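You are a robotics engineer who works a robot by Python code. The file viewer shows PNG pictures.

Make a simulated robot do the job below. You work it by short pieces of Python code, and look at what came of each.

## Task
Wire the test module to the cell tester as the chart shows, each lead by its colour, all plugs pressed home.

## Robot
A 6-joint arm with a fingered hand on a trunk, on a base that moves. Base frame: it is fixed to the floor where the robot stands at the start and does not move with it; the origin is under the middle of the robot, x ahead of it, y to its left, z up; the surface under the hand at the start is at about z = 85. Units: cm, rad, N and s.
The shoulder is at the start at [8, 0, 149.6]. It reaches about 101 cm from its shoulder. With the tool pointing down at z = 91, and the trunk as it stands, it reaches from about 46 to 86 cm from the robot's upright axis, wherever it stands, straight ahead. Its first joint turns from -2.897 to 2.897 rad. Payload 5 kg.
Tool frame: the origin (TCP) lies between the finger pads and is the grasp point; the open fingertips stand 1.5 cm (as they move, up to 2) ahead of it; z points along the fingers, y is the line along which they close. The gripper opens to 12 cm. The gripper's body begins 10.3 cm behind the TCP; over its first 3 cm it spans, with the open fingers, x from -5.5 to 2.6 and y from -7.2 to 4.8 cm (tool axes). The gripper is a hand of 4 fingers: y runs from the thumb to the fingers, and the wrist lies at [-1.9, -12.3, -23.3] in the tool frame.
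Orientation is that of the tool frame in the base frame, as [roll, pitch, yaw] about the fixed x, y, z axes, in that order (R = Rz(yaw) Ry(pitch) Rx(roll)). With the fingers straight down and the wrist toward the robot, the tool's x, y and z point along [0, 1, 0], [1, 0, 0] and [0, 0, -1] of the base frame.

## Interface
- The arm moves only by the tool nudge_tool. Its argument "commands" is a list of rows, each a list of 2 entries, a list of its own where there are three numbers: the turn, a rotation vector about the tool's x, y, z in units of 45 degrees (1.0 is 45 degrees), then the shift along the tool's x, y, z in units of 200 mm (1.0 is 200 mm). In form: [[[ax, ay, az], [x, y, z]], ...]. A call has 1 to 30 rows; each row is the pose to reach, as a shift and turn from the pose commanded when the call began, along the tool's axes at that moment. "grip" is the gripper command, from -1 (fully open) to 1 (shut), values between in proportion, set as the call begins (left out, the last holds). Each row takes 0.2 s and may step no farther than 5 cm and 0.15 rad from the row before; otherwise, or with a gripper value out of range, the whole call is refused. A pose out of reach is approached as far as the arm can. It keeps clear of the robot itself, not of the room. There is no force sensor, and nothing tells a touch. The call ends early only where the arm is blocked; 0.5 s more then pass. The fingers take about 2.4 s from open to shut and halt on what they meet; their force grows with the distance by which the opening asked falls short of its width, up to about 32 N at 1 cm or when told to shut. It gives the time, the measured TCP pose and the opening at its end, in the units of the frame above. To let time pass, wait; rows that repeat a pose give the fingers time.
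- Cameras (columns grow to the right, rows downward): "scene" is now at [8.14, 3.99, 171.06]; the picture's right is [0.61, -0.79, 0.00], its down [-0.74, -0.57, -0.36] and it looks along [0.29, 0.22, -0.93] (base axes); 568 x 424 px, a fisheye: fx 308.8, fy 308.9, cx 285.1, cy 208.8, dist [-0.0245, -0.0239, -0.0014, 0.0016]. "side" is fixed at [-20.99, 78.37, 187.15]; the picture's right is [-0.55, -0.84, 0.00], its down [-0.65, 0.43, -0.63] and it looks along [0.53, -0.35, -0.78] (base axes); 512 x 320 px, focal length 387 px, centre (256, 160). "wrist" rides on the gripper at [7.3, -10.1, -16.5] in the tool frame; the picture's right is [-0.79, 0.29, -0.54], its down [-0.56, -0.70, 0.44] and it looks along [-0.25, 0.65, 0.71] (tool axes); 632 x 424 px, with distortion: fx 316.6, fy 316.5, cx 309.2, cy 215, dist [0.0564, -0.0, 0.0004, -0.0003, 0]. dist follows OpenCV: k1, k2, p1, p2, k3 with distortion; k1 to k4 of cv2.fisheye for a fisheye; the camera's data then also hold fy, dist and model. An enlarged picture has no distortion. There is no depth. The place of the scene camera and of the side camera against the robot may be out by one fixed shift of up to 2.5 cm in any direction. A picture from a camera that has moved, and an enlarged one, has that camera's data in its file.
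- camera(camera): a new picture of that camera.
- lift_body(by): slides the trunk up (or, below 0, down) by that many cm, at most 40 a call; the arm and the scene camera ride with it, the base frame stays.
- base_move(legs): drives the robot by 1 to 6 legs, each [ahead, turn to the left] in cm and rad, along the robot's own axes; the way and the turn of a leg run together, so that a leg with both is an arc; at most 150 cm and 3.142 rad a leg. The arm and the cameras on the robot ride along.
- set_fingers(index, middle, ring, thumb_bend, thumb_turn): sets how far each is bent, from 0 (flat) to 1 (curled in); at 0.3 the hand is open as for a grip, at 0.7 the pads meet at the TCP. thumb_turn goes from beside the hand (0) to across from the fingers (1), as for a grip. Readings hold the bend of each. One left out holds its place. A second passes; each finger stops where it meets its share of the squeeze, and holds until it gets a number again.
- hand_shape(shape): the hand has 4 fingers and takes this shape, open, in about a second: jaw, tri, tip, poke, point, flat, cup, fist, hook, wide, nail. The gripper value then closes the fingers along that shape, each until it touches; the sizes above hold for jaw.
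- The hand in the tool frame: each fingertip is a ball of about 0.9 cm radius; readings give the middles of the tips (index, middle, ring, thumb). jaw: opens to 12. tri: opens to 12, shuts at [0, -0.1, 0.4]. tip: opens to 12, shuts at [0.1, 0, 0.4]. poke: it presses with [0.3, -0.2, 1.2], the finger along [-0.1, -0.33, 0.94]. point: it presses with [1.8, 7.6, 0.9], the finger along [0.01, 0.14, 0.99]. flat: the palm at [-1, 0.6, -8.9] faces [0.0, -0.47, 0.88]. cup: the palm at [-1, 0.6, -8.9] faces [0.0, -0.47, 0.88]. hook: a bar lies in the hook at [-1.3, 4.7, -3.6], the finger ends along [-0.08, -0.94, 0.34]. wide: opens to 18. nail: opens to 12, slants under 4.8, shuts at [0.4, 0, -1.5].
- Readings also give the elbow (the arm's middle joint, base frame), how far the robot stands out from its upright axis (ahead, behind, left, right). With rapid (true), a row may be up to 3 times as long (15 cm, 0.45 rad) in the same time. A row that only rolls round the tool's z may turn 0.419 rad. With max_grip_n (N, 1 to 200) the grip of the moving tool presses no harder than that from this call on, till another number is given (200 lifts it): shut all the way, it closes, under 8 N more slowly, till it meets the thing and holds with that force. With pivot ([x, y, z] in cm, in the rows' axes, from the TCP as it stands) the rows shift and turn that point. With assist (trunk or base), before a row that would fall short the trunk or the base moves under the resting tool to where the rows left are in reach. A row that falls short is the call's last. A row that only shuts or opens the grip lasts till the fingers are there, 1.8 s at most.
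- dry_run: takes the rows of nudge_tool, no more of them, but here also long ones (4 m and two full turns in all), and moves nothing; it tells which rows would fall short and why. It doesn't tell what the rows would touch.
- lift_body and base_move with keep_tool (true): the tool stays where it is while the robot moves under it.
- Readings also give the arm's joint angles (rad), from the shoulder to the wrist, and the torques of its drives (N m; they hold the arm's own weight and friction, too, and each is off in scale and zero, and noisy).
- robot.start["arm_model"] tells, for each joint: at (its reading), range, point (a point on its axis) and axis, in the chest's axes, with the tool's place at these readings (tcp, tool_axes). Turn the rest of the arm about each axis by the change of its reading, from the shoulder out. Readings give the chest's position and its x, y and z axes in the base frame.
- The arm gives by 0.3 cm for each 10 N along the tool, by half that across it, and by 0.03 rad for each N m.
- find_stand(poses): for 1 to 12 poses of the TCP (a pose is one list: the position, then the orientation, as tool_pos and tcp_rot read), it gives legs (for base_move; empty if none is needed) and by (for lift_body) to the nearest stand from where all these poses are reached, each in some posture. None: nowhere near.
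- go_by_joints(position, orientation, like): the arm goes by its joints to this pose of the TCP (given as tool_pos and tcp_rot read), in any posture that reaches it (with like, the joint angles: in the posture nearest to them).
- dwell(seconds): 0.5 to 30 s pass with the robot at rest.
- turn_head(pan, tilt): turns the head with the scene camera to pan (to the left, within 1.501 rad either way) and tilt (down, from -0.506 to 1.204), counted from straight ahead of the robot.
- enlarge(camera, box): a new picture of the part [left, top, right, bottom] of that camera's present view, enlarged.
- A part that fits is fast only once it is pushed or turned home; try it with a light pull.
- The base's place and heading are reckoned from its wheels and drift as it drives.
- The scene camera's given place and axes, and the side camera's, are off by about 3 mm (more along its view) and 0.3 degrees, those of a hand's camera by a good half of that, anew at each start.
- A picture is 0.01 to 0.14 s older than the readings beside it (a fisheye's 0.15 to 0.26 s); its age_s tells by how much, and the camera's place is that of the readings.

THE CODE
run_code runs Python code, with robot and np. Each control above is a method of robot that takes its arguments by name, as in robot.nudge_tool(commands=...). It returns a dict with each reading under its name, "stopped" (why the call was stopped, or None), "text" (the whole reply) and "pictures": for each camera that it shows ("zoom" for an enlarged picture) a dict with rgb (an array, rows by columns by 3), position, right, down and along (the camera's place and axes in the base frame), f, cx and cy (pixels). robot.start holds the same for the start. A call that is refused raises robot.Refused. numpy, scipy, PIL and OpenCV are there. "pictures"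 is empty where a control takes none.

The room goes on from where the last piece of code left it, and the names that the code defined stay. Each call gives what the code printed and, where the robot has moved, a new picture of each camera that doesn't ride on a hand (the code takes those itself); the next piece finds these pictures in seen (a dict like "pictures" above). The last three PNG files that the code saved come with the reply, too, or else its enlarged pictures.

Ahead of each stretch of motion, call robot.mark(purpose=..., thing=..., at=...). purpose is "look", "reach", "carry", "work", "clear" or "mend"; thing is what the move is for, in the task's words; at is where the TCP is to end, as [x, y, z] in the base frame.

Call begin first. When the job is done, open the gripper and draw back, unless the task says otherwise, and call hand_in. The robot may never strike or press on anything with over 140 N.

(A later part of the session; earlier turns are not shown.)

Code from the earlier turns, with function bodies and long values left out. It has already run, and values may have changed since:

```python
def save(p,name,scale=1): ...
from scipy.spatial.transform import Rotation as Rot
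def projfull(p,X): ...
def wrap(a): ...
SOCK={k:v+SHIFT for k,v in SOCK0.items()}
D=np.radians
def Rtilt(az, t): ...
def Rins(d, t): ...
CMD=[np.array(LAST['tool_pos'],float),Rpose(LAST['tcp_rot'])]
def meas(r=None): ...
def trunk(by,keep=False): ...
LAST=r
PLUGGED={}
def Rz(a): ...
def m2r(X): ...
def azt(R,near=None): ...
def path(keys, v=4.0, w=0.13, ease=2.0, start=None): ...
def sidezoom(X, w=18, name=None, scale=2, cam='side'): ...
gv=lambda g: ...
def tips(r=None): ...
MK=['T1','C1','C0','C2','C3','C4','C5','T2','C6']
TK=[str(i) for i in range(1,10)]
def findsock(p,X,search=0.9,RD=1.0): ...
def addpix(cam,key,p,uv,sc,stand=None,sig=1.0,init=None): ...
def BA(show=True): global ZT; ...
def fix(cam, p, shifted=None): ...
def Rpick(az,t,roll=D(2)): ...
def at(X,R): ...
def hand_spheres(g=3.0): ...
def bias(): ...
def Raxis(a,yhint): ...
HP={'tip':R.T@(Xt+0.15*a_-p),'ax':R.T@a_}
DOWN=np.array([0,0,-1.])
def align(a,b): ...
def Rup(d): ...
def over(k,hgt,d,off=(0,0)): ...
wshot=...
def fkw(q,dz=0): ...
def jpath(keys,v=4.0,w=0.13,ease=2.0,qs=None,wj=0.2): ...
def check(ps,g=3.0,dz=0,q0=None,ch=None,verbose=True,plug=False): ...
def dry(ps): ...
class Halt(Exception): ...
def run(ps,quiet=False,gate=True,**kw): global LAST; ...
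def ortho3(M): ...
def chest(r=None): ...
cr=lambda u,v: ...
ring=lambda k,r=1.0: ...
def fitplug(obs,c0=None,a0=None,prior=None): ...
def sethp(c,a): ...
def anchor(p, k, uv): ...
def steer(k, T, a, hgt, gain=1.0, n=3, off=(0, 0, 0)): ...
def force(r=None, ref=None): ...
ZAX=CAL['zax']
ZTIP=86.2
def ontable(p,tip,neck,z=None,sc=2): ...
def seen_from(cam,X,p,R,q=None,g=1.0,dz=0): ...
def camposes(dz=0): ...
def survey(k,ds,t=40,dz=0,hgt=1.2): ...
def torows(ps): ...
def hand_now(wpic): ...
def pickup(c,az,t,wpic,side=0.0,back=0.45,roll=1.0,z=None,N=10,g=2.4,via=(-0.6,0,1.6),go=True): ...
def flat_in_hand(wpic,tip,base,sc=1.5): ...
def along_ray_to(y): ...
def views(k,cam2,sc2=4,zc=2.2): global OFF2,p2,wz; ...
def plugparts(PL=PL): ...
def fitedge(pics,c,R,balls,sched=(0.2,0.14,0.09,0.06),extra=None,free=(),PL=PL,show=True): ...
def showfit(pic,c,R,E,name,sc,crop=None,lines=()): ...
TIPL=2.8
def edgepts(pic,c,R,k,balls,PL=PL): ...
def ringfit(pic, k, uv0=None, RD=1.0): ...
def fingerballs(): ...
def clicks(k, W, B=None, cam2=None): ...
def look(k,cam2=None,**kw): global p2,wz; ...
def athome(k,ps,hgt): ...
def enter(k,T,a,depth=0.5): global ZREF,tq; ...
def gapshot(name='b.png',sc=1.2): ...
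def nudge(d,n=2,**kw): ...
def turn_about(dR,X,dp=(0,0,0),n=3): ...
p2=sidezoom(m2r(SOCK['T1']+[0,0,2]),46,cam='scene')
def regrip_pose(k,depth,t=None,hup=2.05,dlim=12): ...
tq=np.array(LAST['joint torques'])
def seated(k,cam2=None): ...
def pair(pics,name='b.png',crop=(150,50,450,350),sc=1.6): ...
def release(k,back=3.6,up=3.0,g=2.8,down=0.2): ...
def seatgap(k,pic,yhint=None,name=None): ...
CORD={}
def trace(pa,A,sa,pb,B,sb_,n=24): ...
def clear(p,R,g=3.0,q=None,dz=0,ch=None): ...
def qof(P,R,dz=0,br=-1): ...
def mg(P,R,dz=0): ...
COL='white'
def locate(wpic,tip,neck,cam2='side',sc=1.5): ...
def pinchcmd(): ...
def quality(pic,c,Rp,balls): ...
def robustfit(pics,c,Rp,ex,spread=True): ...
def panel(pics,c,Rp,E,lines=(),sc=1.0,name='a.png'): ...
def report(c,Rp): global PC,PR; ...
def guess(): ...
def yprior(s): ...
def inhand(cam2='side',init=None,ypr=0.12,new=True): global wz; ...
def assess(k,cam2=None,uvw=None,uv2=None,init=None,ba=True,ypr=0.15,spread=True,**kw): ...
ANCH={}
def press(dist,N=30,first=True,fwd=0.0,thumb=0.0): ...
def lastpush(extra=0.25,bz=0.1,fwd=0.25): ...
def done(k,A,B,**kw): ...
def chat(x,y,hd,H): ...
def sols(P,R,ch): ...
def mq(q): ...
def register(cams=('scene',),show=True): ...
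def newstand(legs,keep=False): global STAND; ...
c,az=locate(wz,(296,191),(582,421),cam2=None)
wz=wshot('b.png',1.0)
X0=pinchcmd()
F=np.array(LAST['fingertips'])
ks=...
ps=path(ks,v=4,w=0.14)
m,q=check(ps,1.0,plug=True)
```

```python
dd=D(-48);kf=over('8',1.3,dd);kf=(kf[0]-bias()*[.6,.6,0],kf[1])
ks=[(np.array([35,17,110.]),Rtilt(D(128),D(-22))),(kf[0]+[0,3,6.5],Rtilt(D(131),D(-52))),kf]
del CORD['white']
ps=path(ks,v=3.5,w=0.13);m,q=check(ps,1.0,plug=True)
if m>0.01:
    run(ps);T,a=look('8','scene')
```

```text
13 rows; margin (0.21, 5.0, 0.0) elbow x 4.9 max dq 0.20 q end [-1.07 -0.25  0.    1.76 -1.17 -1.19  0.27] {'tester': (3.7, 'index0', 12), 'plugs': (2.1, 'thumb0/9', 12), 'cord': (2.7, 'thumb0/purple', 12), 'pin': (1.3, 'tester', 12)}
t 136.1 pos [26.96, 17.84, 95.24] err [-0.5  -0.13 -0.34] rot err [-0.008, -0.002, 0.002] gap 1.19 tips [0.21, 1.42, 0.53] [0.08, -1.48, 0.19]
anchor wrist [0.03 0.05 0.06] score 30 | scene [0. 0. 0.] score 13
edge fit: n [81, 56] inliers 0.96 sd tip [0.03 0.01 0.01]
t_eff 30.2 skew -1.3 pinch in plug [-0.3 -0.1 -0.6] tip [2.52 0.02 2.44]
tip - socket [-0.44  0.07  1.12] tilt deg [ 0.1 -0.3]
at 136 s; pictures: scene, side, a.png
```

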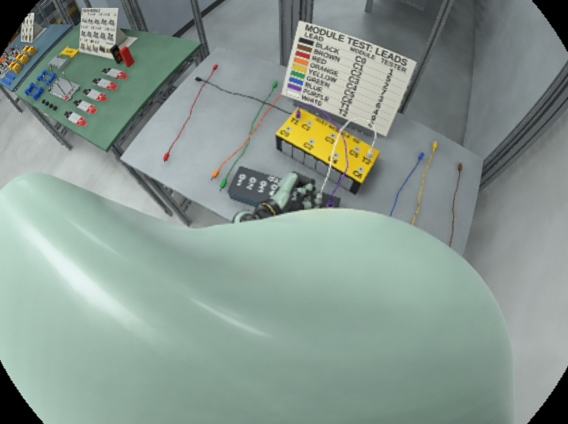

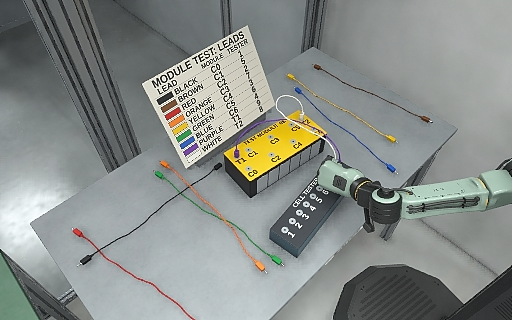

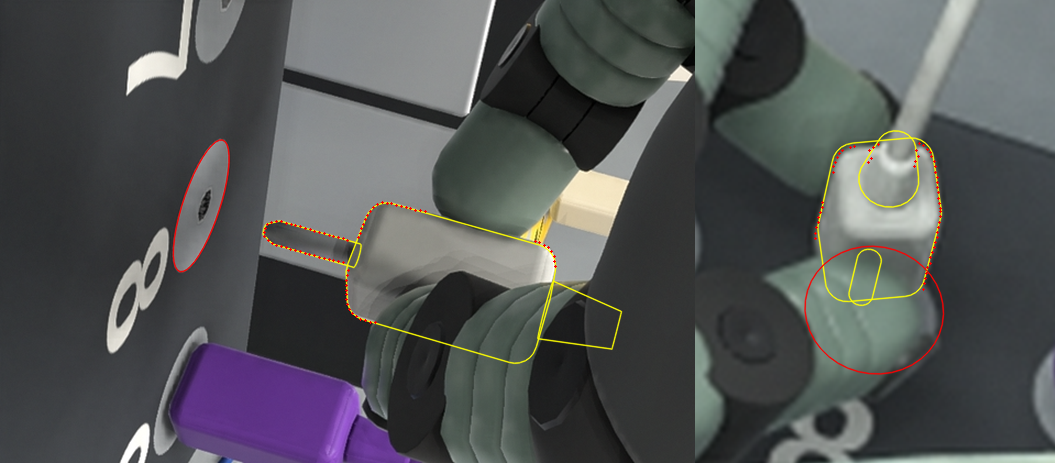

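```python
def resync(g=0.8):
    p,R=meas();CMD[0]=CMD[0]+g*(p-CMD[0]);CMD[1]=Rot.from_rotvec(g*Rot.from_matrix(R@CMD[1].T).as_rotvec()).as_matrix()@CMD[1]
def sceneshift(k):
    X=m2r(SOCK[k]);f=fix('scene',sidezoom(X,62,cam='scene'));o=[];w=[]
    for j in MK+TK:
        if j in PLUGGED: continue
        Y=m2r(SOCK[j]);uv=projfull(f,Y)
        if uv.min()<15 or uv.max()>553: continue
        Z,s=findsock(f,Y,0.45)
        if s>0.92: o.append(Y-Z);w.append(1/(25+np.sum((Y-X)**2)))
    return (np.average(o,0,w),len(o)) if o else (ANCH.get('scene',np.zeros(3)),0)
def assess(k,cam2=None,uvw=None,init=None,ba=True,ypr=0.15,spread=True,**kw):
    w=fix('wrist',wz);uv,s=ringfit(w,k,uvw)
    if ba and s>18: addpix('wrist',k,wz,uv,1,sig=2.0)
    if s>13 or uvw is not None: w,e=anchor(w,k,uv);ANCH['wrist']=e
    else: e=ANCH.get('wrist',np.zeros(3));w['position']=w['position']+e
    pics=[w];txt='anchor wrist %s score %.0f'%(e,s)
    if cam2:
        f=fix(cam2,p2)
        if cam2=='scene':
            e,n=sceneshift(k);ANCH['scene']=e;f['position']=f['position']+e;txt+=' | scene %s from %d rings'%(e,n)
        pics.append(f)
    print(txt);c,Rp=init or guess()
    c,Rp,E=robustfit(pics,c,Rp,yprior(ypr),spread);report(c,Rp);a=Rp[:,0];T=c+TIPL*a
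    print('tip - socket',T-m2r(SOCK[k]),'tilt deg',np.degrees(a[:2]).round(1));panel(pics,c,Rp,E,[ring(k)],1.1);return T,a
T,a=assess('8','scene',ba=False,spread=False);resync()
run(steer('8',T,a,0.33,n=2));T,a=look('8','scene',spread=False)
```

```text
anchor wrist [0.03 0.05 0.06] score 30 | scene [ 0.17 -0.01  0.  ] from 4 rings
edge fit: n [81, 56] inliers 0.98 sd tip [0.03 0.01 0.01]
t_eff 29.4 skew -1.7 pinch in plug [-0.31 -0.16 -0.71] tip [2.51 0.05 2.5 ]
tip - socket [-0.37  0.05  1.11] tilt deg [-0.8  0.1]
t 136.9 pos [27.39, 17.78, 94.63] err [ 0.01 -0.04  0.11] rot err [0.0, 0.001, 0.001] gap 1.2 tips [0.21, 1.42, 0.53] [0.08, -1.48, 0.19]
anchor wrist [0.09 0.16 0.12] score 30 | scene [ 0.16 -0.    0.  ] from 5 rings
edge fit: n [79, 57] inliers 0.94 sd tip [0.03 0.01 0.01]
t_eff 28.5 skew -2.1 pinch in plug [-0.31 -0.13 -0.67] tip [ 2.56 -0.02  2.43]
tip - socket [-0.01  0.01  0.5 ] tilt deg [-0.9  0.5]
at 137 s; pictures: scene, side, a.png
```

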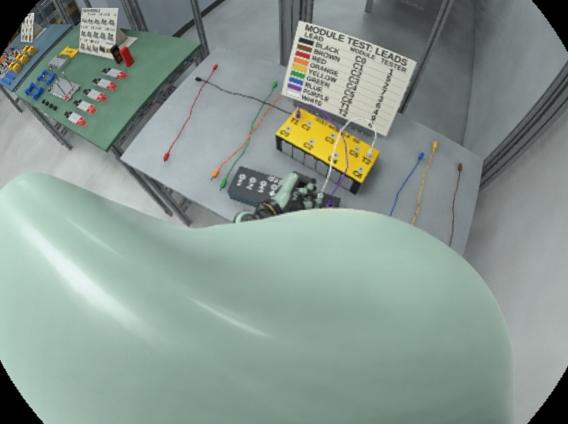

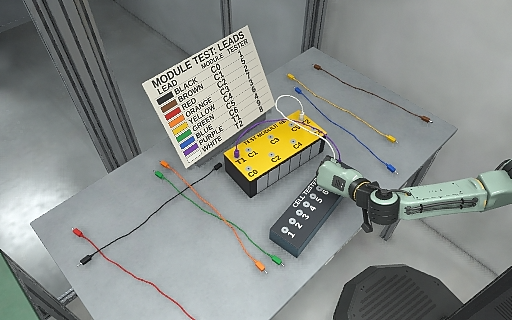

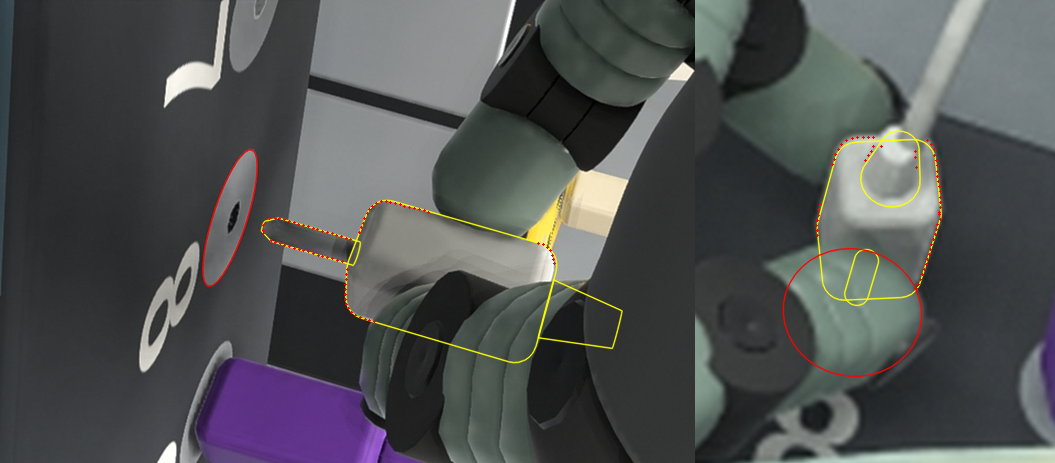

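```python
def depthnow(k):
    # depth of the pin from the wrist view alone, the pin being held in the hole
    global wz
    wz=wshot();w=fix('wrist',wz);uv,s=ringfit(w,k)
    if s>11: w,e=anchor(w,k,uv)
    else: w['position']=w['position']+ANCH['wrist']
    X=m2r(SOCK[k]);best=None;balls=fingerballs()
    ex=lambda c,R:list((c+R[:,0]*((X[2]-c[2])/R[2,0])-X)[:2]/0.03)+list(R[:2,0]/0.06)
    for dp in (1.4,1.15,0.9,0.65,0.4):
        c,Rp,_,E=fitedge([w],X+[0,0,2.8-dp],Raxis(DOWN,PR[:,1]),balls,(0.15,0.09,0.06),extra=ex,show=False);q=quality(w,c,Rp,balls)
        if best is None or q>best[0]: best=(q,c,Rp,E)
    q,c,Rp,E=best;dep=X[2]-(c+TIPL*Rp[:,0])[2];print('depth %.2f'%dep,'tilt',np.degrees(Rp[:2,0]).round(1),'q',q,'ring %.0f'%s);return dep,Rp[:,0]
def insert(k,T,a,cam2,fwd=0.3,thumb=0.1):
    enter(k,T,a,0.52);T,a=look(k,cam2,ba=False,spread=False)
    dep=-(T-m2r(SOCK[k]))[2]
    if dep>0.2:
        press(1.4-dep+0.75,fwd=fwd,thumb=thumb);gapshot('b.png',1.0);return depthnow(k)
insert('8',T,a,'scene',fwd=0.38)
```

```text
t 138.6 pos [27.4, 17.71, 93.63] err [ 0.05 -0.12  0.13] rot err [0.003, -0.001, 0.0] gap 1.21 tips [0.21, 1.42, 0.53] [0.08, -1.48, 0.19]
force [-3.61  1.26  4.27]
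anchor wrist [0.04 0.05 0.08] score 28 | scene [0.17 0.   0.  ] from 5 rings
edge fit: n [66, 55] inliers 0.93 sd tip [0.03 0.01 0.01]
t_eff 26.0 skew -2.2 pinch in plug [-0.12 -0.17 -0.77] tip [2.44 0.05 2.33]
tip - socket [ 0.07 -0.   -0.35] tilt deg [-1.9  2.2]
t 140.5 pos [27.35, 17.62, 92.34] err [-0.19  0.13  0.65] rot err [0.006, -0.011, 0.003] gap 1.07 tips [0.19, 1.28, 0.45] [-0.18, -1.1, 0.25]
force [-8.24  4.95 16.77]
depth 1.17 tilt [-1.4  0.8] q 17 ring 19
at 140 s; pictures: scene, side, a.png, b.png
```

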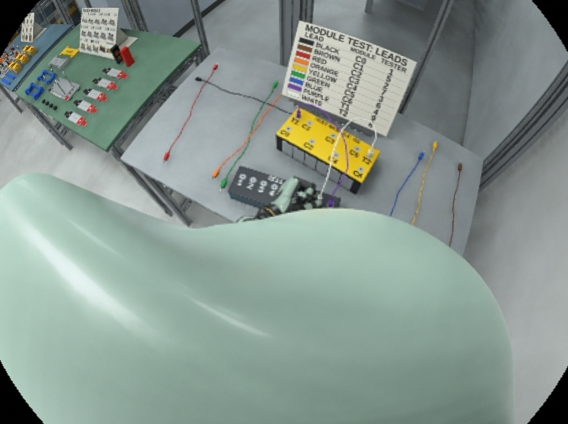

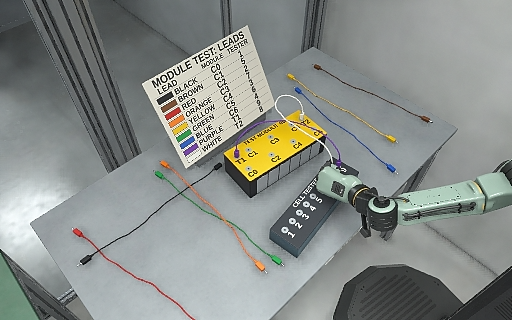

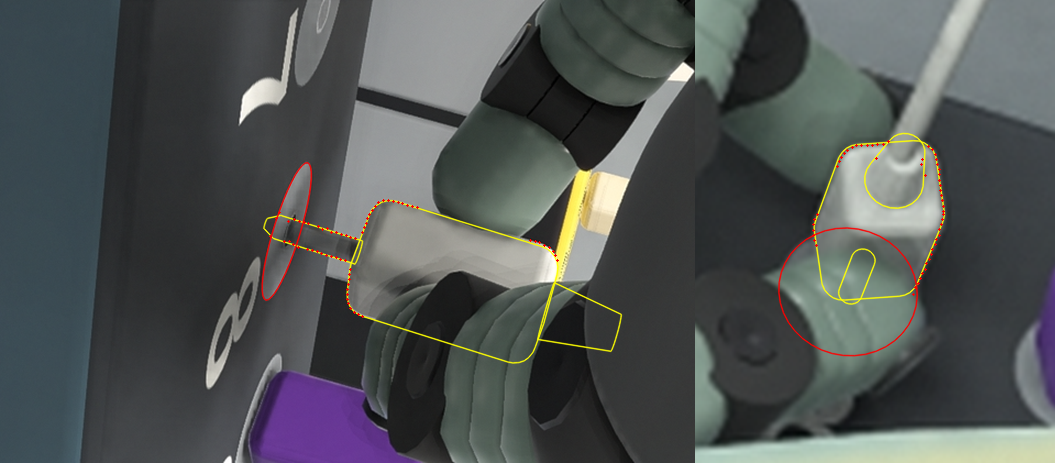

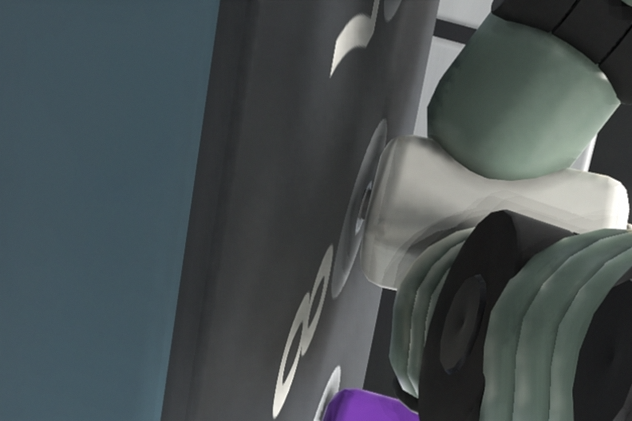

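```python
press(0.4,first=False);gapshot('b.png',1.0);depthnow('8');print(tips()[[0,3]],SOCK['8'])
```

```text
t 141.1 pos [27.27, 17.77, 92.21] err [-0.27  0.28  0.92] rot err [0.008, -0.015, 0.002] gap 1.07 tips [0.19, 1.28, 0.45] [-0.38, -1.13, 0.17]
force [-5.7   3.45 20.02]
depth 1.35 tilt [-1.4  2. ] q 18 ring 17
[[28.44 18.42 91.89]
 [26.65 16.76 92.4 ]] [27.86 17.4  90.71]
at 141 s; pictures: scene, side, b.png
```

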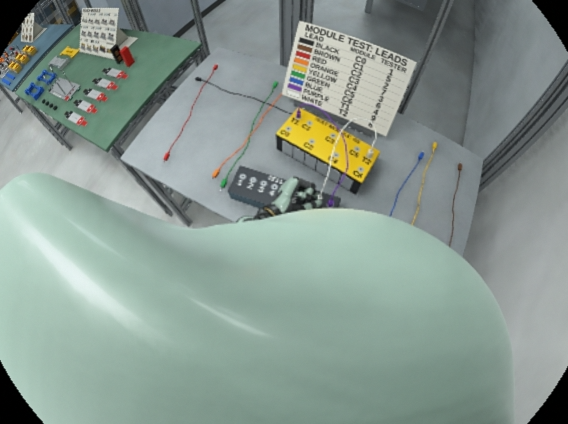

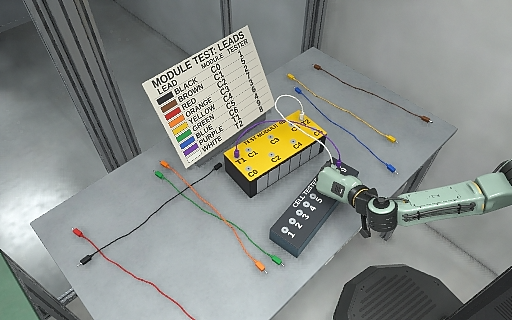

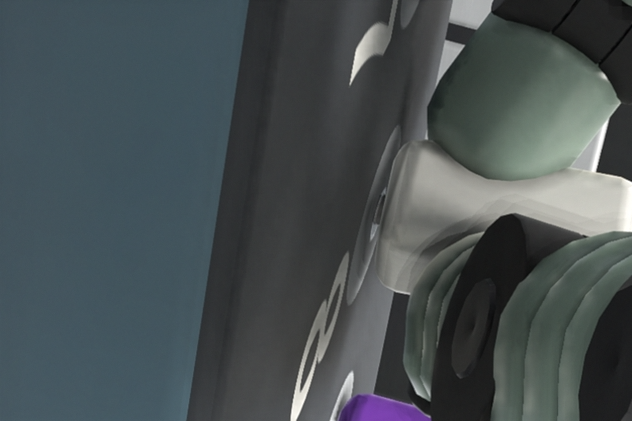

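```python
def reseat(k,dep,bz=0.0,t=None,dpress=None):
    global tq
    robot.mark(purpose='mend',thing=f'{COL} plug binding in socket {k}, take it on its axis',at=(m2r(SOCK[k])+[0,0,2.6]).tolist())
    pm,Rm=meas();p0=pm+[0,0,0.3-bz];R0=CMD[1].copy();run([(p0,R0)],quiet=True)
    az_,t_=azt(R0);Rn=Rins(az_-np.pi,max(t_+np.pi/2,D(28)) if t is None else t)
    X=m2r(SOCK[k])+[0,0,1.4-dep+2.05];pn=X-Rn@np.array([0.2,-0.08,0.45])-[0,0,bz]
    dv=Rot.from_matrix(Rn@R0.T).as_rotvec();n=max(2,int(np.ceil(np.linalg.norm(dv)/0.07)))
    run([(p0,R0)]*2+[(p0+(pn-p0)*s,Rot.from_rotvec(dv*s).as_matrix()@R0) for s in np.arange(1,n+1)/n],grip=gv(2.1));tq=np.array(LAST['joint torques'])
    gapshot('c.png',1.0)
    run([(CMD[0],CMD[1])],grip=1,max_grip_n=30,quiet=True)
    robot.mark(purpose='work',thing=f'{COL} plug into socket {k}',at=(meas()[0]-[0,0,1.4-dep]).tolist())
    press(dpress or 1.4-dep+0.95,first=False,thumb=0.12);gapshot('b.png',1.0)
reseat('8',1.22)
```

```text
t 143.6 pos [28.2, 17.28, 93.47] err [ 0.3  -0.19  0.13] rot err [0.005, -0.003, 0.001] gap 2.28 tips [0.23, 1.87, 0.44] [0.0, -2.11, 0.24]
t 146.6 pos [28.01, 17.52, 92.95] err [0.2  0.13 0.74] rot err [0.01, -0.016, 0.004] gap 0.86 tips [0.2, 1.08, 0.43] [-0.39, -1.33, 0.2]
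force [ 4.88  0.09 14.17]
at 147 s; pictures: scene, side, c.png, b.png
```

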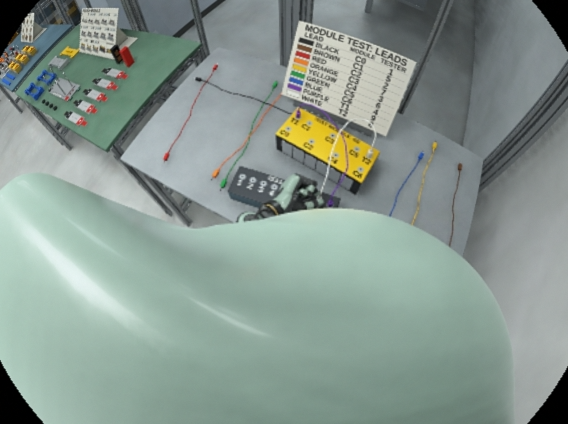

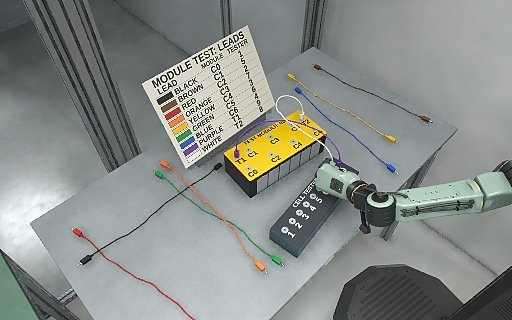

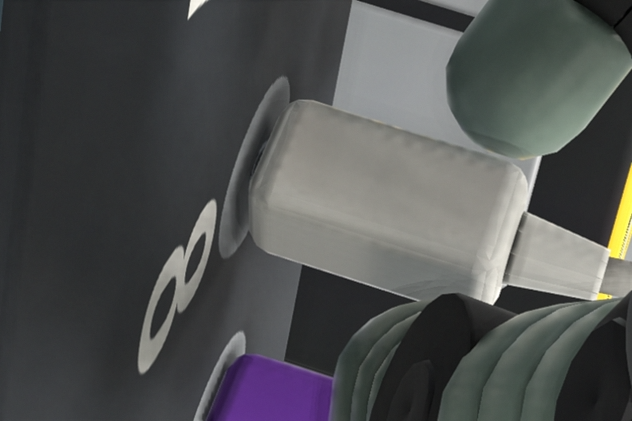

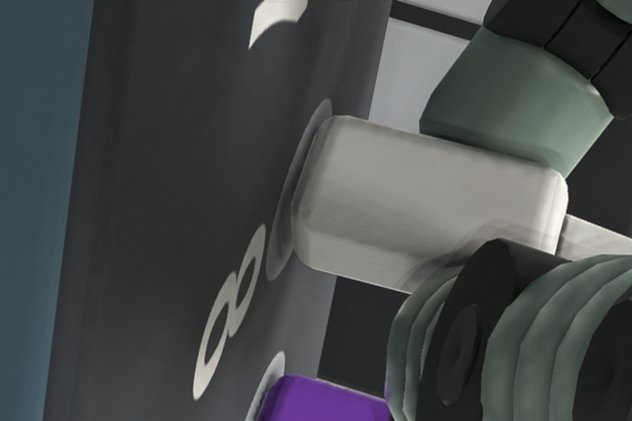

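```python
def lastpush(extra=0.25,bz=0.1,fwd=0.25,pull=0.33):
    if extra: nudge([0,0,-extra],1)
    A=gapshot(None);z1=meas()[0][2]
    e=z1-CMD[0][2]-bz;fw=CMD[1][:,2].copy();fw[2]=0;fw/=np.linalg.norm(fw)
    nudge(np.array([0,0,e+pull])-fwd*fw,3);B=gapshot(None);print('tool rose %.2f'%(meas()[0][2]-z1));return A,B
A,B=lastpush(0.35,0.1,0.0);F=force(ref=tq)
if F[2]<-0.5: done('8',A,B)
else: pair([A,B],crop=(200,50,500,370))
```

```text
t 147.3 pos [27.94, 17.47, 92.76] err [0.13 0.08 0.9 ] rot err [0.01, -0.019, 0.001] gap 0.85 tips [0.2, 1.08, 0.43] [-0.53, -1.42, 0.18]
force [-4.98  0.55 23.25]
t 148.4 pos [27.97, 17.54, 93.04] err [0.16 0.15 0.05] rot err [0.005, -0.004, 0.003] gap 0.85 tips [0.33, 1.04, 0.4] [-0.43, -1.44, 0.25]
force [-1.2   4.01 -1.64]
tool rose 0.28
t 150.1 pos [25.41, 20.08, 95.75] err [ 0.02  0.02 -0.04] rot err [-0.001, -0.003, 0.005] gap 2.96 tips [0.08, 2.4, 0.48] [-0.02, -2.51, 0.4]
8 gap 0.038 good pts 98 ring score 21 tilt [0.9 0.3]
at 150 s; pictures: scene, side, a.png
```

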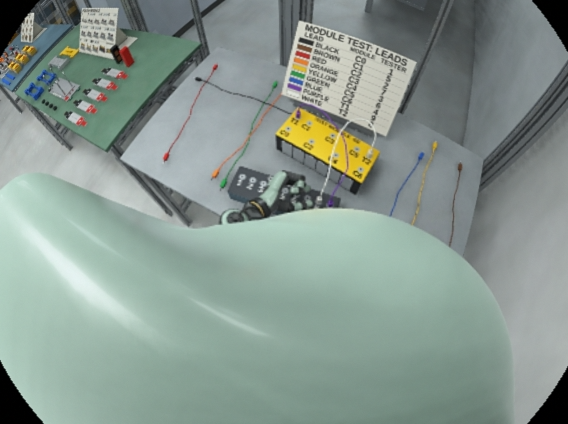

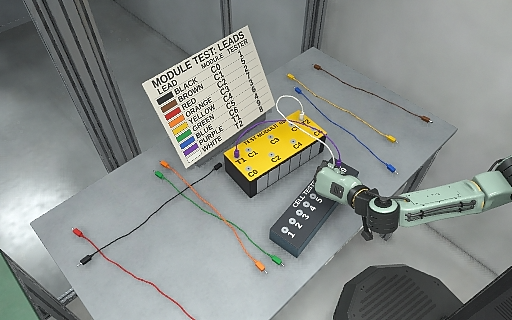

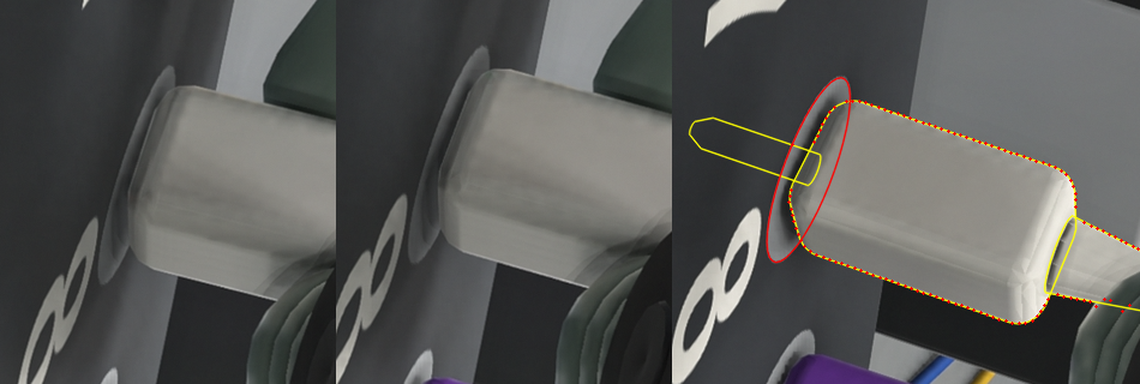

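```python
sb=sidezoom((42,18,100),62,'a.png')
sn=sidezoom(m2r((40,20,98)),56,'b.png',1.6,cam='scene')
sl=sidezoom((42,58,86),100,'c.png')
```

```text
at 150 s; pictures: a.png, b.png, c.png
```

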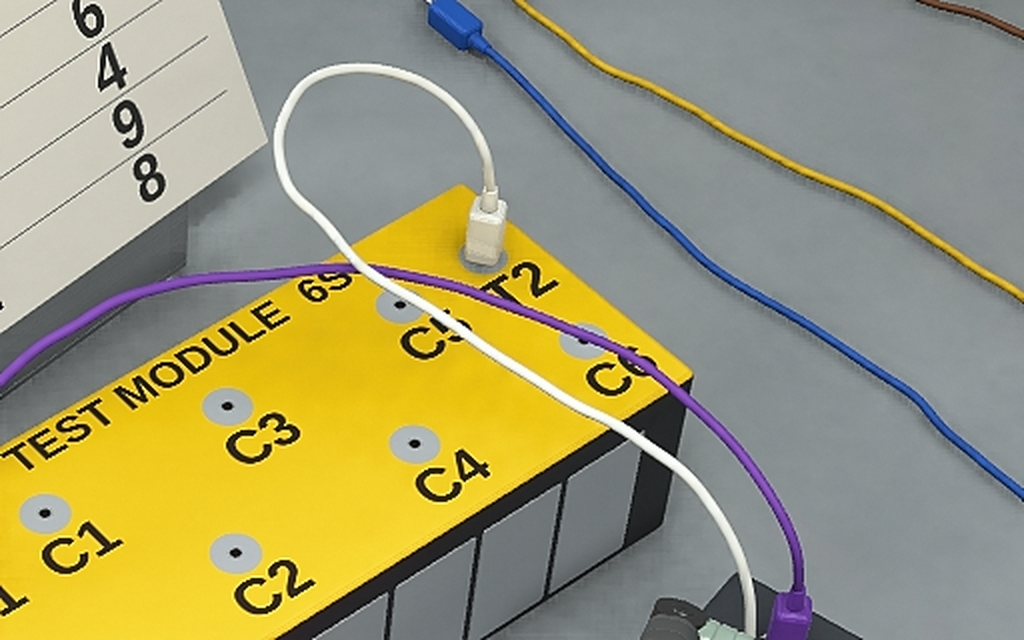

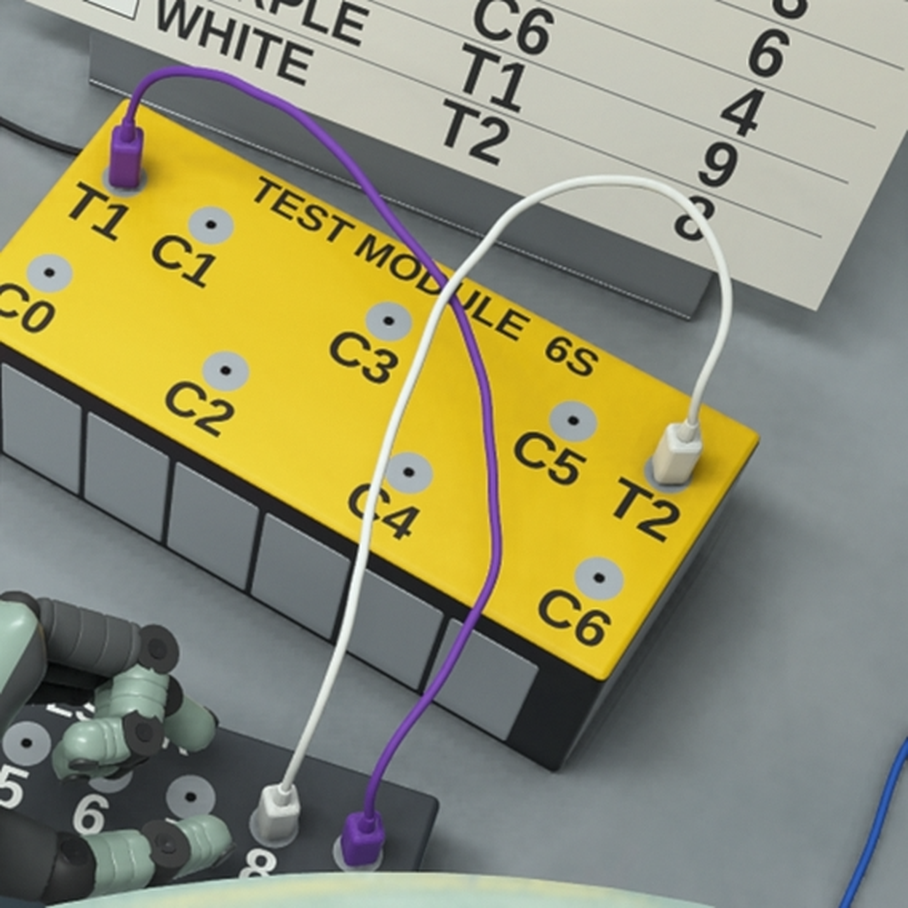

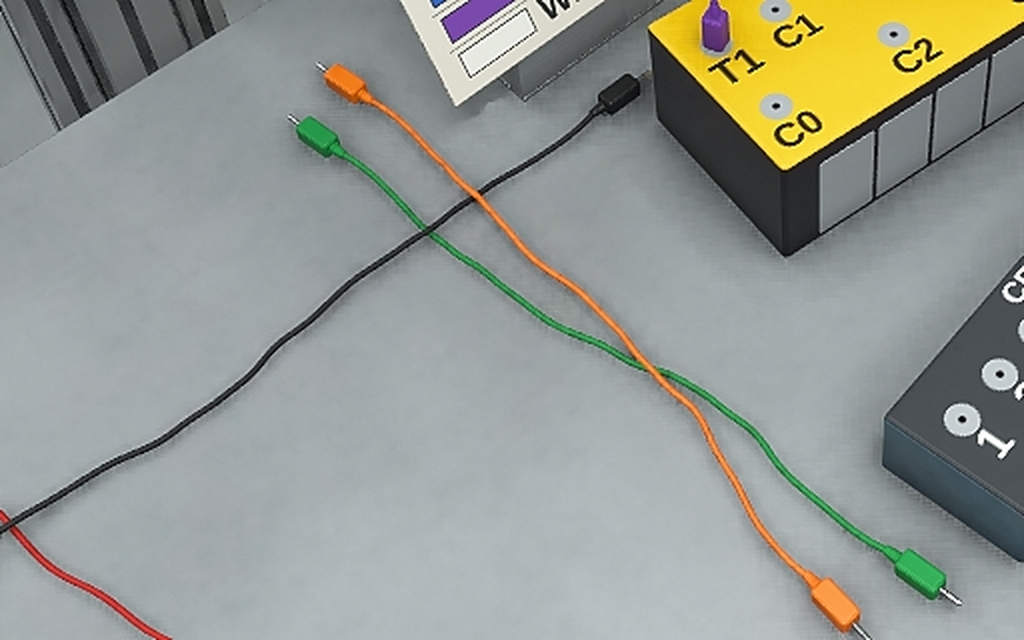

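```python
CORD['white']=trace(fix('side',sb),[(490,190),(478,135),(430,88),(355,68),(295,95),(278,150),(300,200),(360,265),(450,325),(570,400),(680,465),(730,540),(752,625)],2,fix('scene',sn),[(693,425),(716,355),(727,290),(690,205),(610,179),(520,207),(450,290),(395,420),(362,560),(335,670),(305,745),(287,788)],1.6);print(CORD['white'][::3])
so=sidezoom((17,50,85.6),42,'a.png');f=fix('side',so)
c=m2r((16.65,51.75,ZAX));az=D(188.3)
c,Rp,_,E=fitedge([f],c,Rz(az),None,(0.3,0.2,0.1,0.06),extra=lambda c,R:[R[2,0]/0.01,R[2,1]/0.01,(c[2]-ZAX)/0.01]);az=np.arctan2(Rp[1,0],Rp[0,0])%(2*np.pi);print(c,np.degrees(az));showfit(f,c,Rp,E[0],'a.png',2,(300,150,800,500))
def pickcheck(c,az,ts,dzs=(0,),back=0.5,g=2.5):
    for t in ts:
        P,R=at(np.r_[c[:2]-back*np.array([np.cos(az),np.sin(az)]),ZTIP],Rpick(az,D(t),D(2)))
        print('t',t,[(dz,round(float(mg(P,R,dz)),2)) for dz in dzs],{k:(round(float(v[0]),1),v[1]) for k,v in clear(P,R,g).items() if v[0]<4 and k!='table'})
pickcheck(c,az,(10,20,30,35,40,45),(0,-5,-10,-14))
survey('7',[-60,-48,-35],t=33,dz=-10)
```

```text
length 43.1
[[ 49.4   13.27  98.35]
 [ 52.08  14.92 102.52]
 [ 53.98  19.65 103.02]
 [ 49.77  23.06 103.43]
 [ 44.23  23.04 103.01]
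 [ 38.86  21.46 102.66]
 [ 33.79  19.2  101.78]
 [ 29.66  17.55  98.69]]
edge fit: n [130] inliers 0.98 sd tip [0.01 0.01 0.03]
[16.79 51.46 85.58] 188.6016774325623
t 10 [(0, 0.64), (-5, 0.61), (-10, 0.6), (-14, 0.56)] {'tester': (2.4, 'thumb1')}
t 20 [(0, 0.49), (-5, 0.71), (-10, 0.59), (-14, 0.5)] {'tester': (2.2, 'thumb1')}
t 30 [(0, -9.0), (-5, 0.45), (-10, 0.55), (-14, 0.46)] {'tester': (2.0, 'thumb1')}
t 35 [(0, -9.0), (-5, 0.17), (-10, 0.54), (-14, 0.45)] {'module': (3.7, 'wrist1'), 'tester': (1.8, 'thumb2')}
t 40 [(0, -9.0), (-5, -9.0), (-10, 0.36), (-14, 0.44)] {'module': (2.0, 'wrist1'), 'tester': (1.7, 'thumb2')}
t 45 [(0, -9.0), (-5, -9.0), (-10, -9.0), (-14, 0.42)] {'module': (0.3, 'wrist1'), 'tester': (1.7, 'thumb2'), 'plugs': (3.8, 'wrist1/T1')}
-60 q [-1.14 -0.07  0.    1.92 -1.11 -1.59  0.07] m 0.41 elbow 8.4 side tip/neck -2.3 -0.6 scene -0.2 1.0 {'plugs': (2.0, 'thumb0/8')}
-48 q [-1.13 -0.19  0.    2.04 -1.04 -1.41 -0.02] m 0.53 elbow 6.3 side tip/neck -1.5 -0.8 scene -0.4 1.0 {'plugs': (1.7, 'thumb0/8')}
-35 q [-1.07 -0.31  0.    2.14 -0.93 -1.17 -0.16] m 0.43 elbow 3.7 side tip/neck -1.0 -1.0 scene -0.7 1.0 {'plugs': (1.4, 'thumb0/8')}
at 150 s; pictures: a.png
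```

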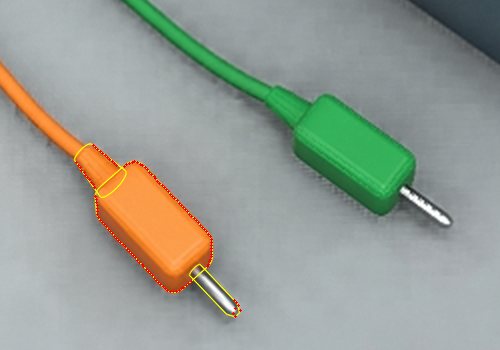

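```python
COL='orange'
def approach(c,az,t,via,dz=0,off=(-1.0,0,3.6),g=2.5,daz=0,dt=-3,go=True,name=None):
    global wz
    a_=np.array([np.cos(az),np.sin(az),0]);l_=np.array([-a_[1],a_[0],0])
    hov=at(c+off[0]*a_+off[1]*l_+[0,0,off[2]],Rpick(az+D(daz),t+D(dt),D(1)));top=(hov[0]-[0,0,dz],hov[1])
    ps=path(via+[top],v=4.5,w=0.14);m,q=check(ps,g)
    if dz: print('lowered',{k:(round(float(v[0]),1),v[1]) for k,v in clear(*hov,g,q,dz).items() if v[0]<5})
    if m>0.015 and go:
        robot.mark(purpose='reach',thing=name or f'{COL} lead, plug',at=(c+[0,0,1]).tolist())
        run(ps,grip=gv(g))
        if dz: trunk(dz)
        resync();wz=sidezoom((c+meas()[0])/2,90,None,cam='wrist');return autoloc(c,az)
def autoloc(c,az):
    w=fix('wrist',wz);balls=fingerballs();best=None;a_=np.array([np.cos(az),np.sin(az),0]);l_=np.array([-a_[1],a_[0],0])
    ex=lambda c,R:[R[2,0]/0.03,R[2,1]/0.05,(c[2]-ZAX)/0.01]
    for s,t in [(0,0),(.3,0),(-.3,0),(0,.3),(0,-.3)]:
        c1,R1,_,E=fitedge([w],c+s*a_+t*l_,Rz(az),balls,(0.25,0.15,0.09,0.06),extra=ex,show=False);q=quality(w,c1,R1,balls)
        if best is None or q>best[0]: best=(q,c1,R1,E)
    q,c1,R1,E=best;az1=az+wrap(np.arctan2(R1[1,0],R1[0,0])-az);print('plug at',c1,'az %.1f'%np.degrees(az1),'q',q,'moved',c1-c);showfit(w,c1,R1,E[0],'a.png',1.0);return c1,az1
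c,az=approach(c,az,D(37),[(np.array([23,30,103.]),Rtilt(D(145),D(-35))),(np.array([20,46,103.]),Rtilt(D(175),D(10)))],dz=-10,name='orange lead, near plug')
```

```text
16 rows; margin (0.45, 3.0, 4.0) elbow x 6.0 max dq 0.22 q end [-0.78  0.57  0.    0.95  0.86 -1.54 -0.78] {'tester': (4.6, 'index0', 0), 'plugs': (3.1, 'thumb0/8', 0), 'cord': (3.7, 'thumb0/white', 0)}
lowered {'tester': (3.1, 'thumb1'), 'table': (3.4, 'index0')}
t 153.9 pos [17.9, 51.54, 99.62] err [-0.12 -0.15  0.11] rot err [0.003, -0.004, -0.001] gap 2.34 tips [0.08, 2.2, 0.51] [-0.03, -2.18, 0.4]
t 155.6 stopped None pos [17.83, 51.6, 89.49] rot [3.118, -0.593, -2.976] gap 2.34 q [-0.775, 0.565, 0.0, 0.96, 0.862, -1.538, -0.777] chest [-15.47, -0.23, 145.32] base [-15.75, -0.46, 0.01]
plug at [16.49 51.45 85.58] az 188.8 q 62 moved [-0.29 -0.01 -0.  ]
at 156 s; pictures: scene, side, a.png
```

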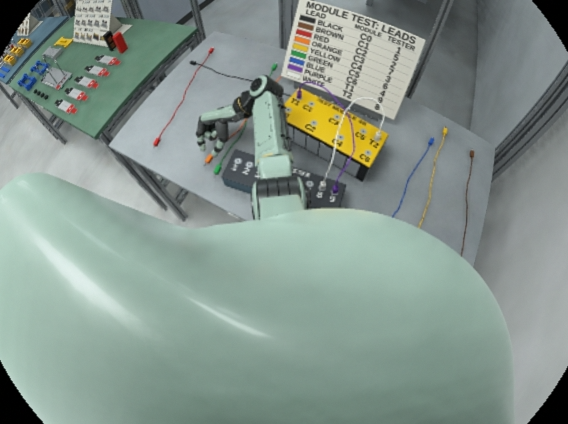

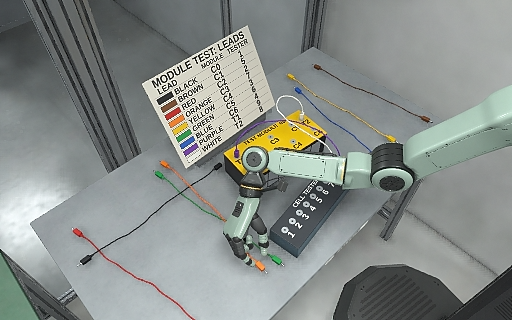

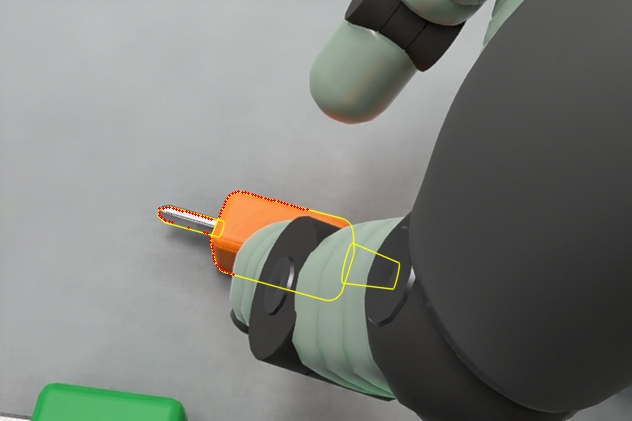

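```python
p=robot.camera(camera='side')['pictures']['side'];save(p,'a.png',2)
p=robot.camera(camera='scene')['pictures']['scene'];save(p,'b.png',2)
wz=wshot('c.png')
print(LAST['text'])
```

```text
t: 155.6
tool_pos: [17.83, 51.6, 89.49]
tcp_rot: [3.118, -0.593, -2.976]
finger_gap: 2.34
shape: tip
bend: [0.61, 0.93, 0.95, 0.62, 1.0]
fingertips: [[0.08, 2.2, 0.51], [-1.13, -0.48, -5.6], [-3.35, -0.75, -6.66], [-0.03, -2.18, 0.4]]
joint angles: [-0.775, 0.565, 0.0, 0.96, 0.862, -1.538, -0.777]
joint torques: [-0.58, 23.93, -0.2, 7.49, 2.05, 0.28, 0.2]
elbow: [10.25, 17.43, 113.07]
trunk travel left (down, up): [-73.1, 10.9]
robot x, y, heading: [-15.75, -0.46, 0.01]
stands out: [56.6, 29.6, 57.7, 33.8]
chest position: [-15.47, -0.23, 145.32]
chest axes: [[1.0, 0.0081, 0.0001], [-0.0081, 1.0, 0.0], [-0.0001, 0.0, 1.0]]
head pan, tilt: [0.66, 1.201]
at 156 s; pictures: a.png, b.png, c.png
```

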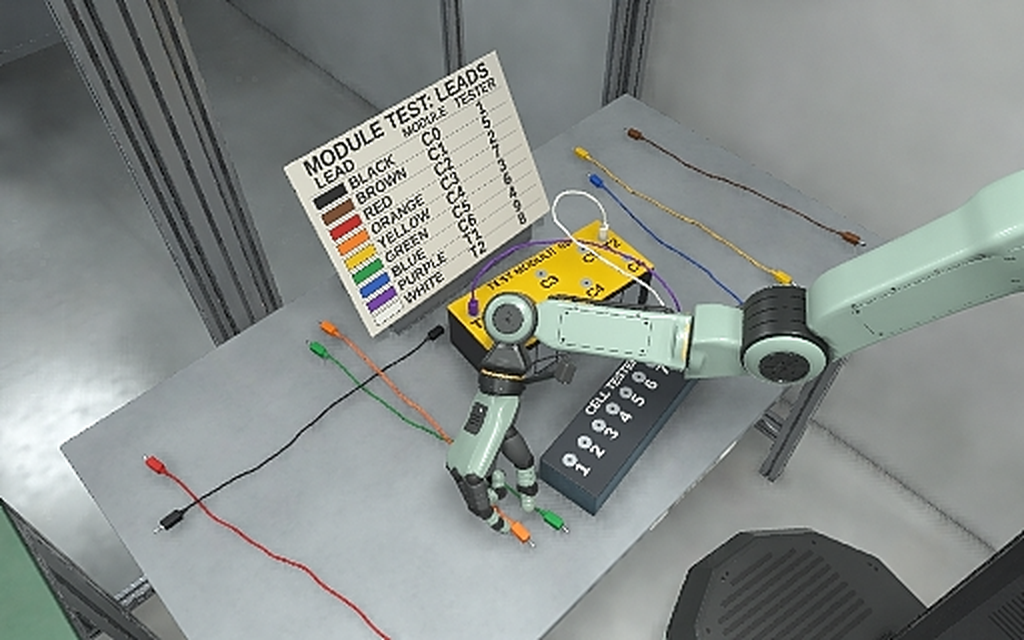

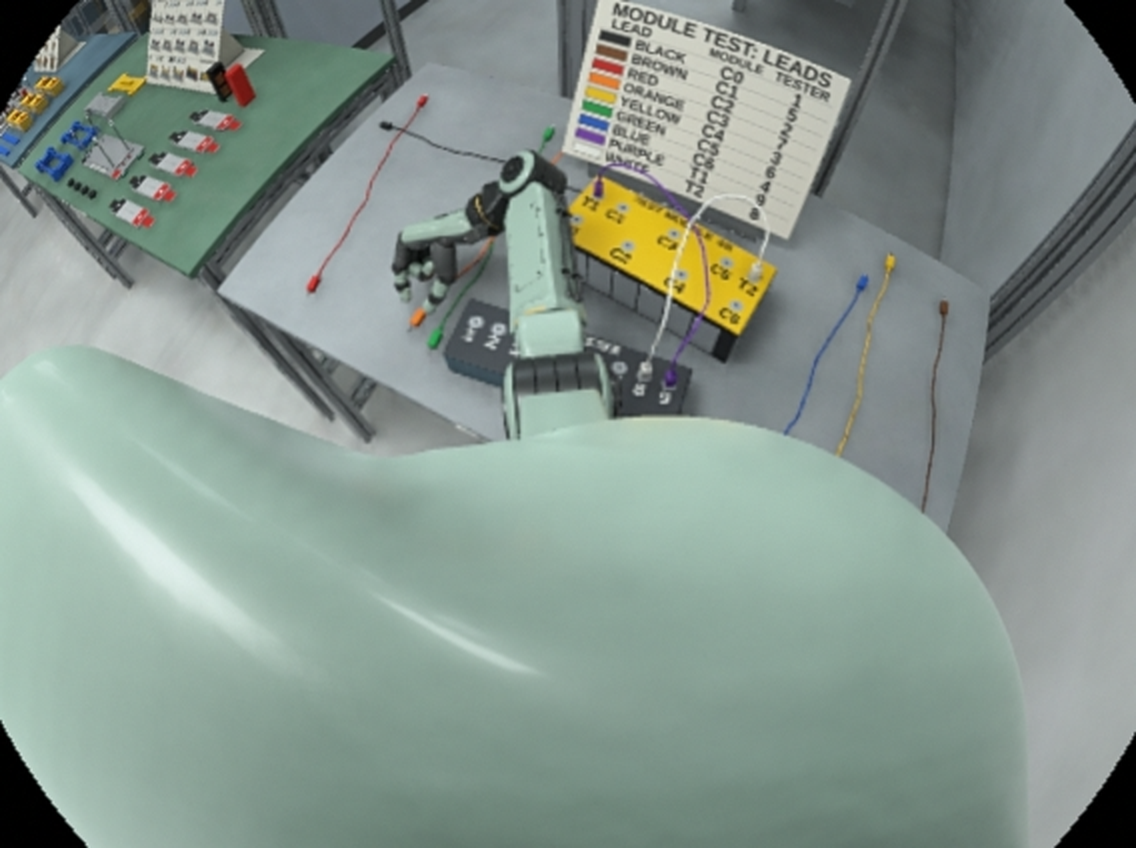

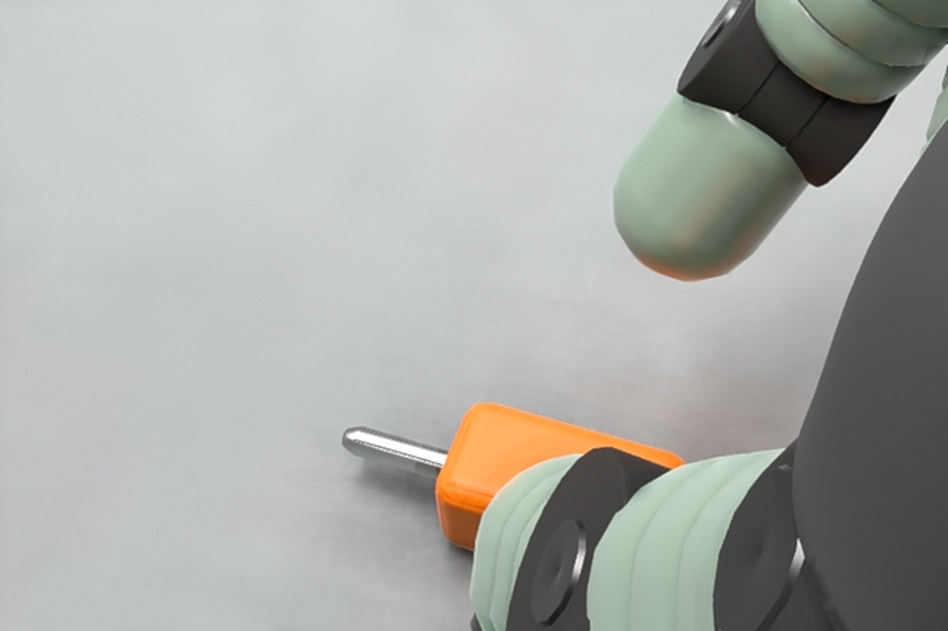

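```python
print(c,np.degrees(az))
c,az=autoloc(c,az)
pickup(c,az,D(37),wz,back=0.55,roll=2.5,z=86.15,N=8,g=2.5)
t=D(37);HP['ax']=np.array([np.cos(t),0,np.sin(t)]);HP['tip']=np.array([0.15,-0.05,0.42])+0.55*np.array([-np.sin(t),0,np.cos(t)])+3.3*HP['ax'];HP.pop('y',None)
inhand('side')
```

```text
[16.49 51.45 85.58] 188.80917439653936
plug at [16.49 51.44 85.58] az 188.0 q 59 moved [-0.   -0.01 -0.  ]
5 rows; margin (0.48, 5.0, 0.0) elbow x 26.2 max dq 0.08 q end [-0.77  0.6   0.    0.76  0.92 -1.46 -0.88] {'module': (3.0, 'wrist1', 4), 'tester': (1.7, 'thumb2', 4), 'table': (0.3, 'thumb0', 4)}
t 157.1 pos [17.63, 51.69, 86.73] err [0.28 0.05 0.27] rot err [-0.001, -0.003, -0.005] gap 2.34 tips [0.08, 2.2, 0.51] [0.17, -2.19, 0.39]
tips [[16.97, 53.83, 86.46], [17.55, 49.48, 86.43]] aim [17.03 51.52 86.15]
t 158.2 pos [17.36, 51.79, 86.51] err [0.01 0.15 0.05] rot err [-0.002, -0.002, -0.005] gap 0.83 tips [0.09, 1.23, 0.52] [0.12, -1.68, 0.37]
edge fit: n [73, 84] inliers 0.96 sd tip [0.01 0.01 0.02]
centre [16.53 51.43 85.57] elev -4.3
t_eff 41.2 skew 0.1 pinch in plug [-0.57  0.04 -0.59] tip [ 2.25 -0.28  3.11]
at 158 s; pictures: scene, side, a.png
```

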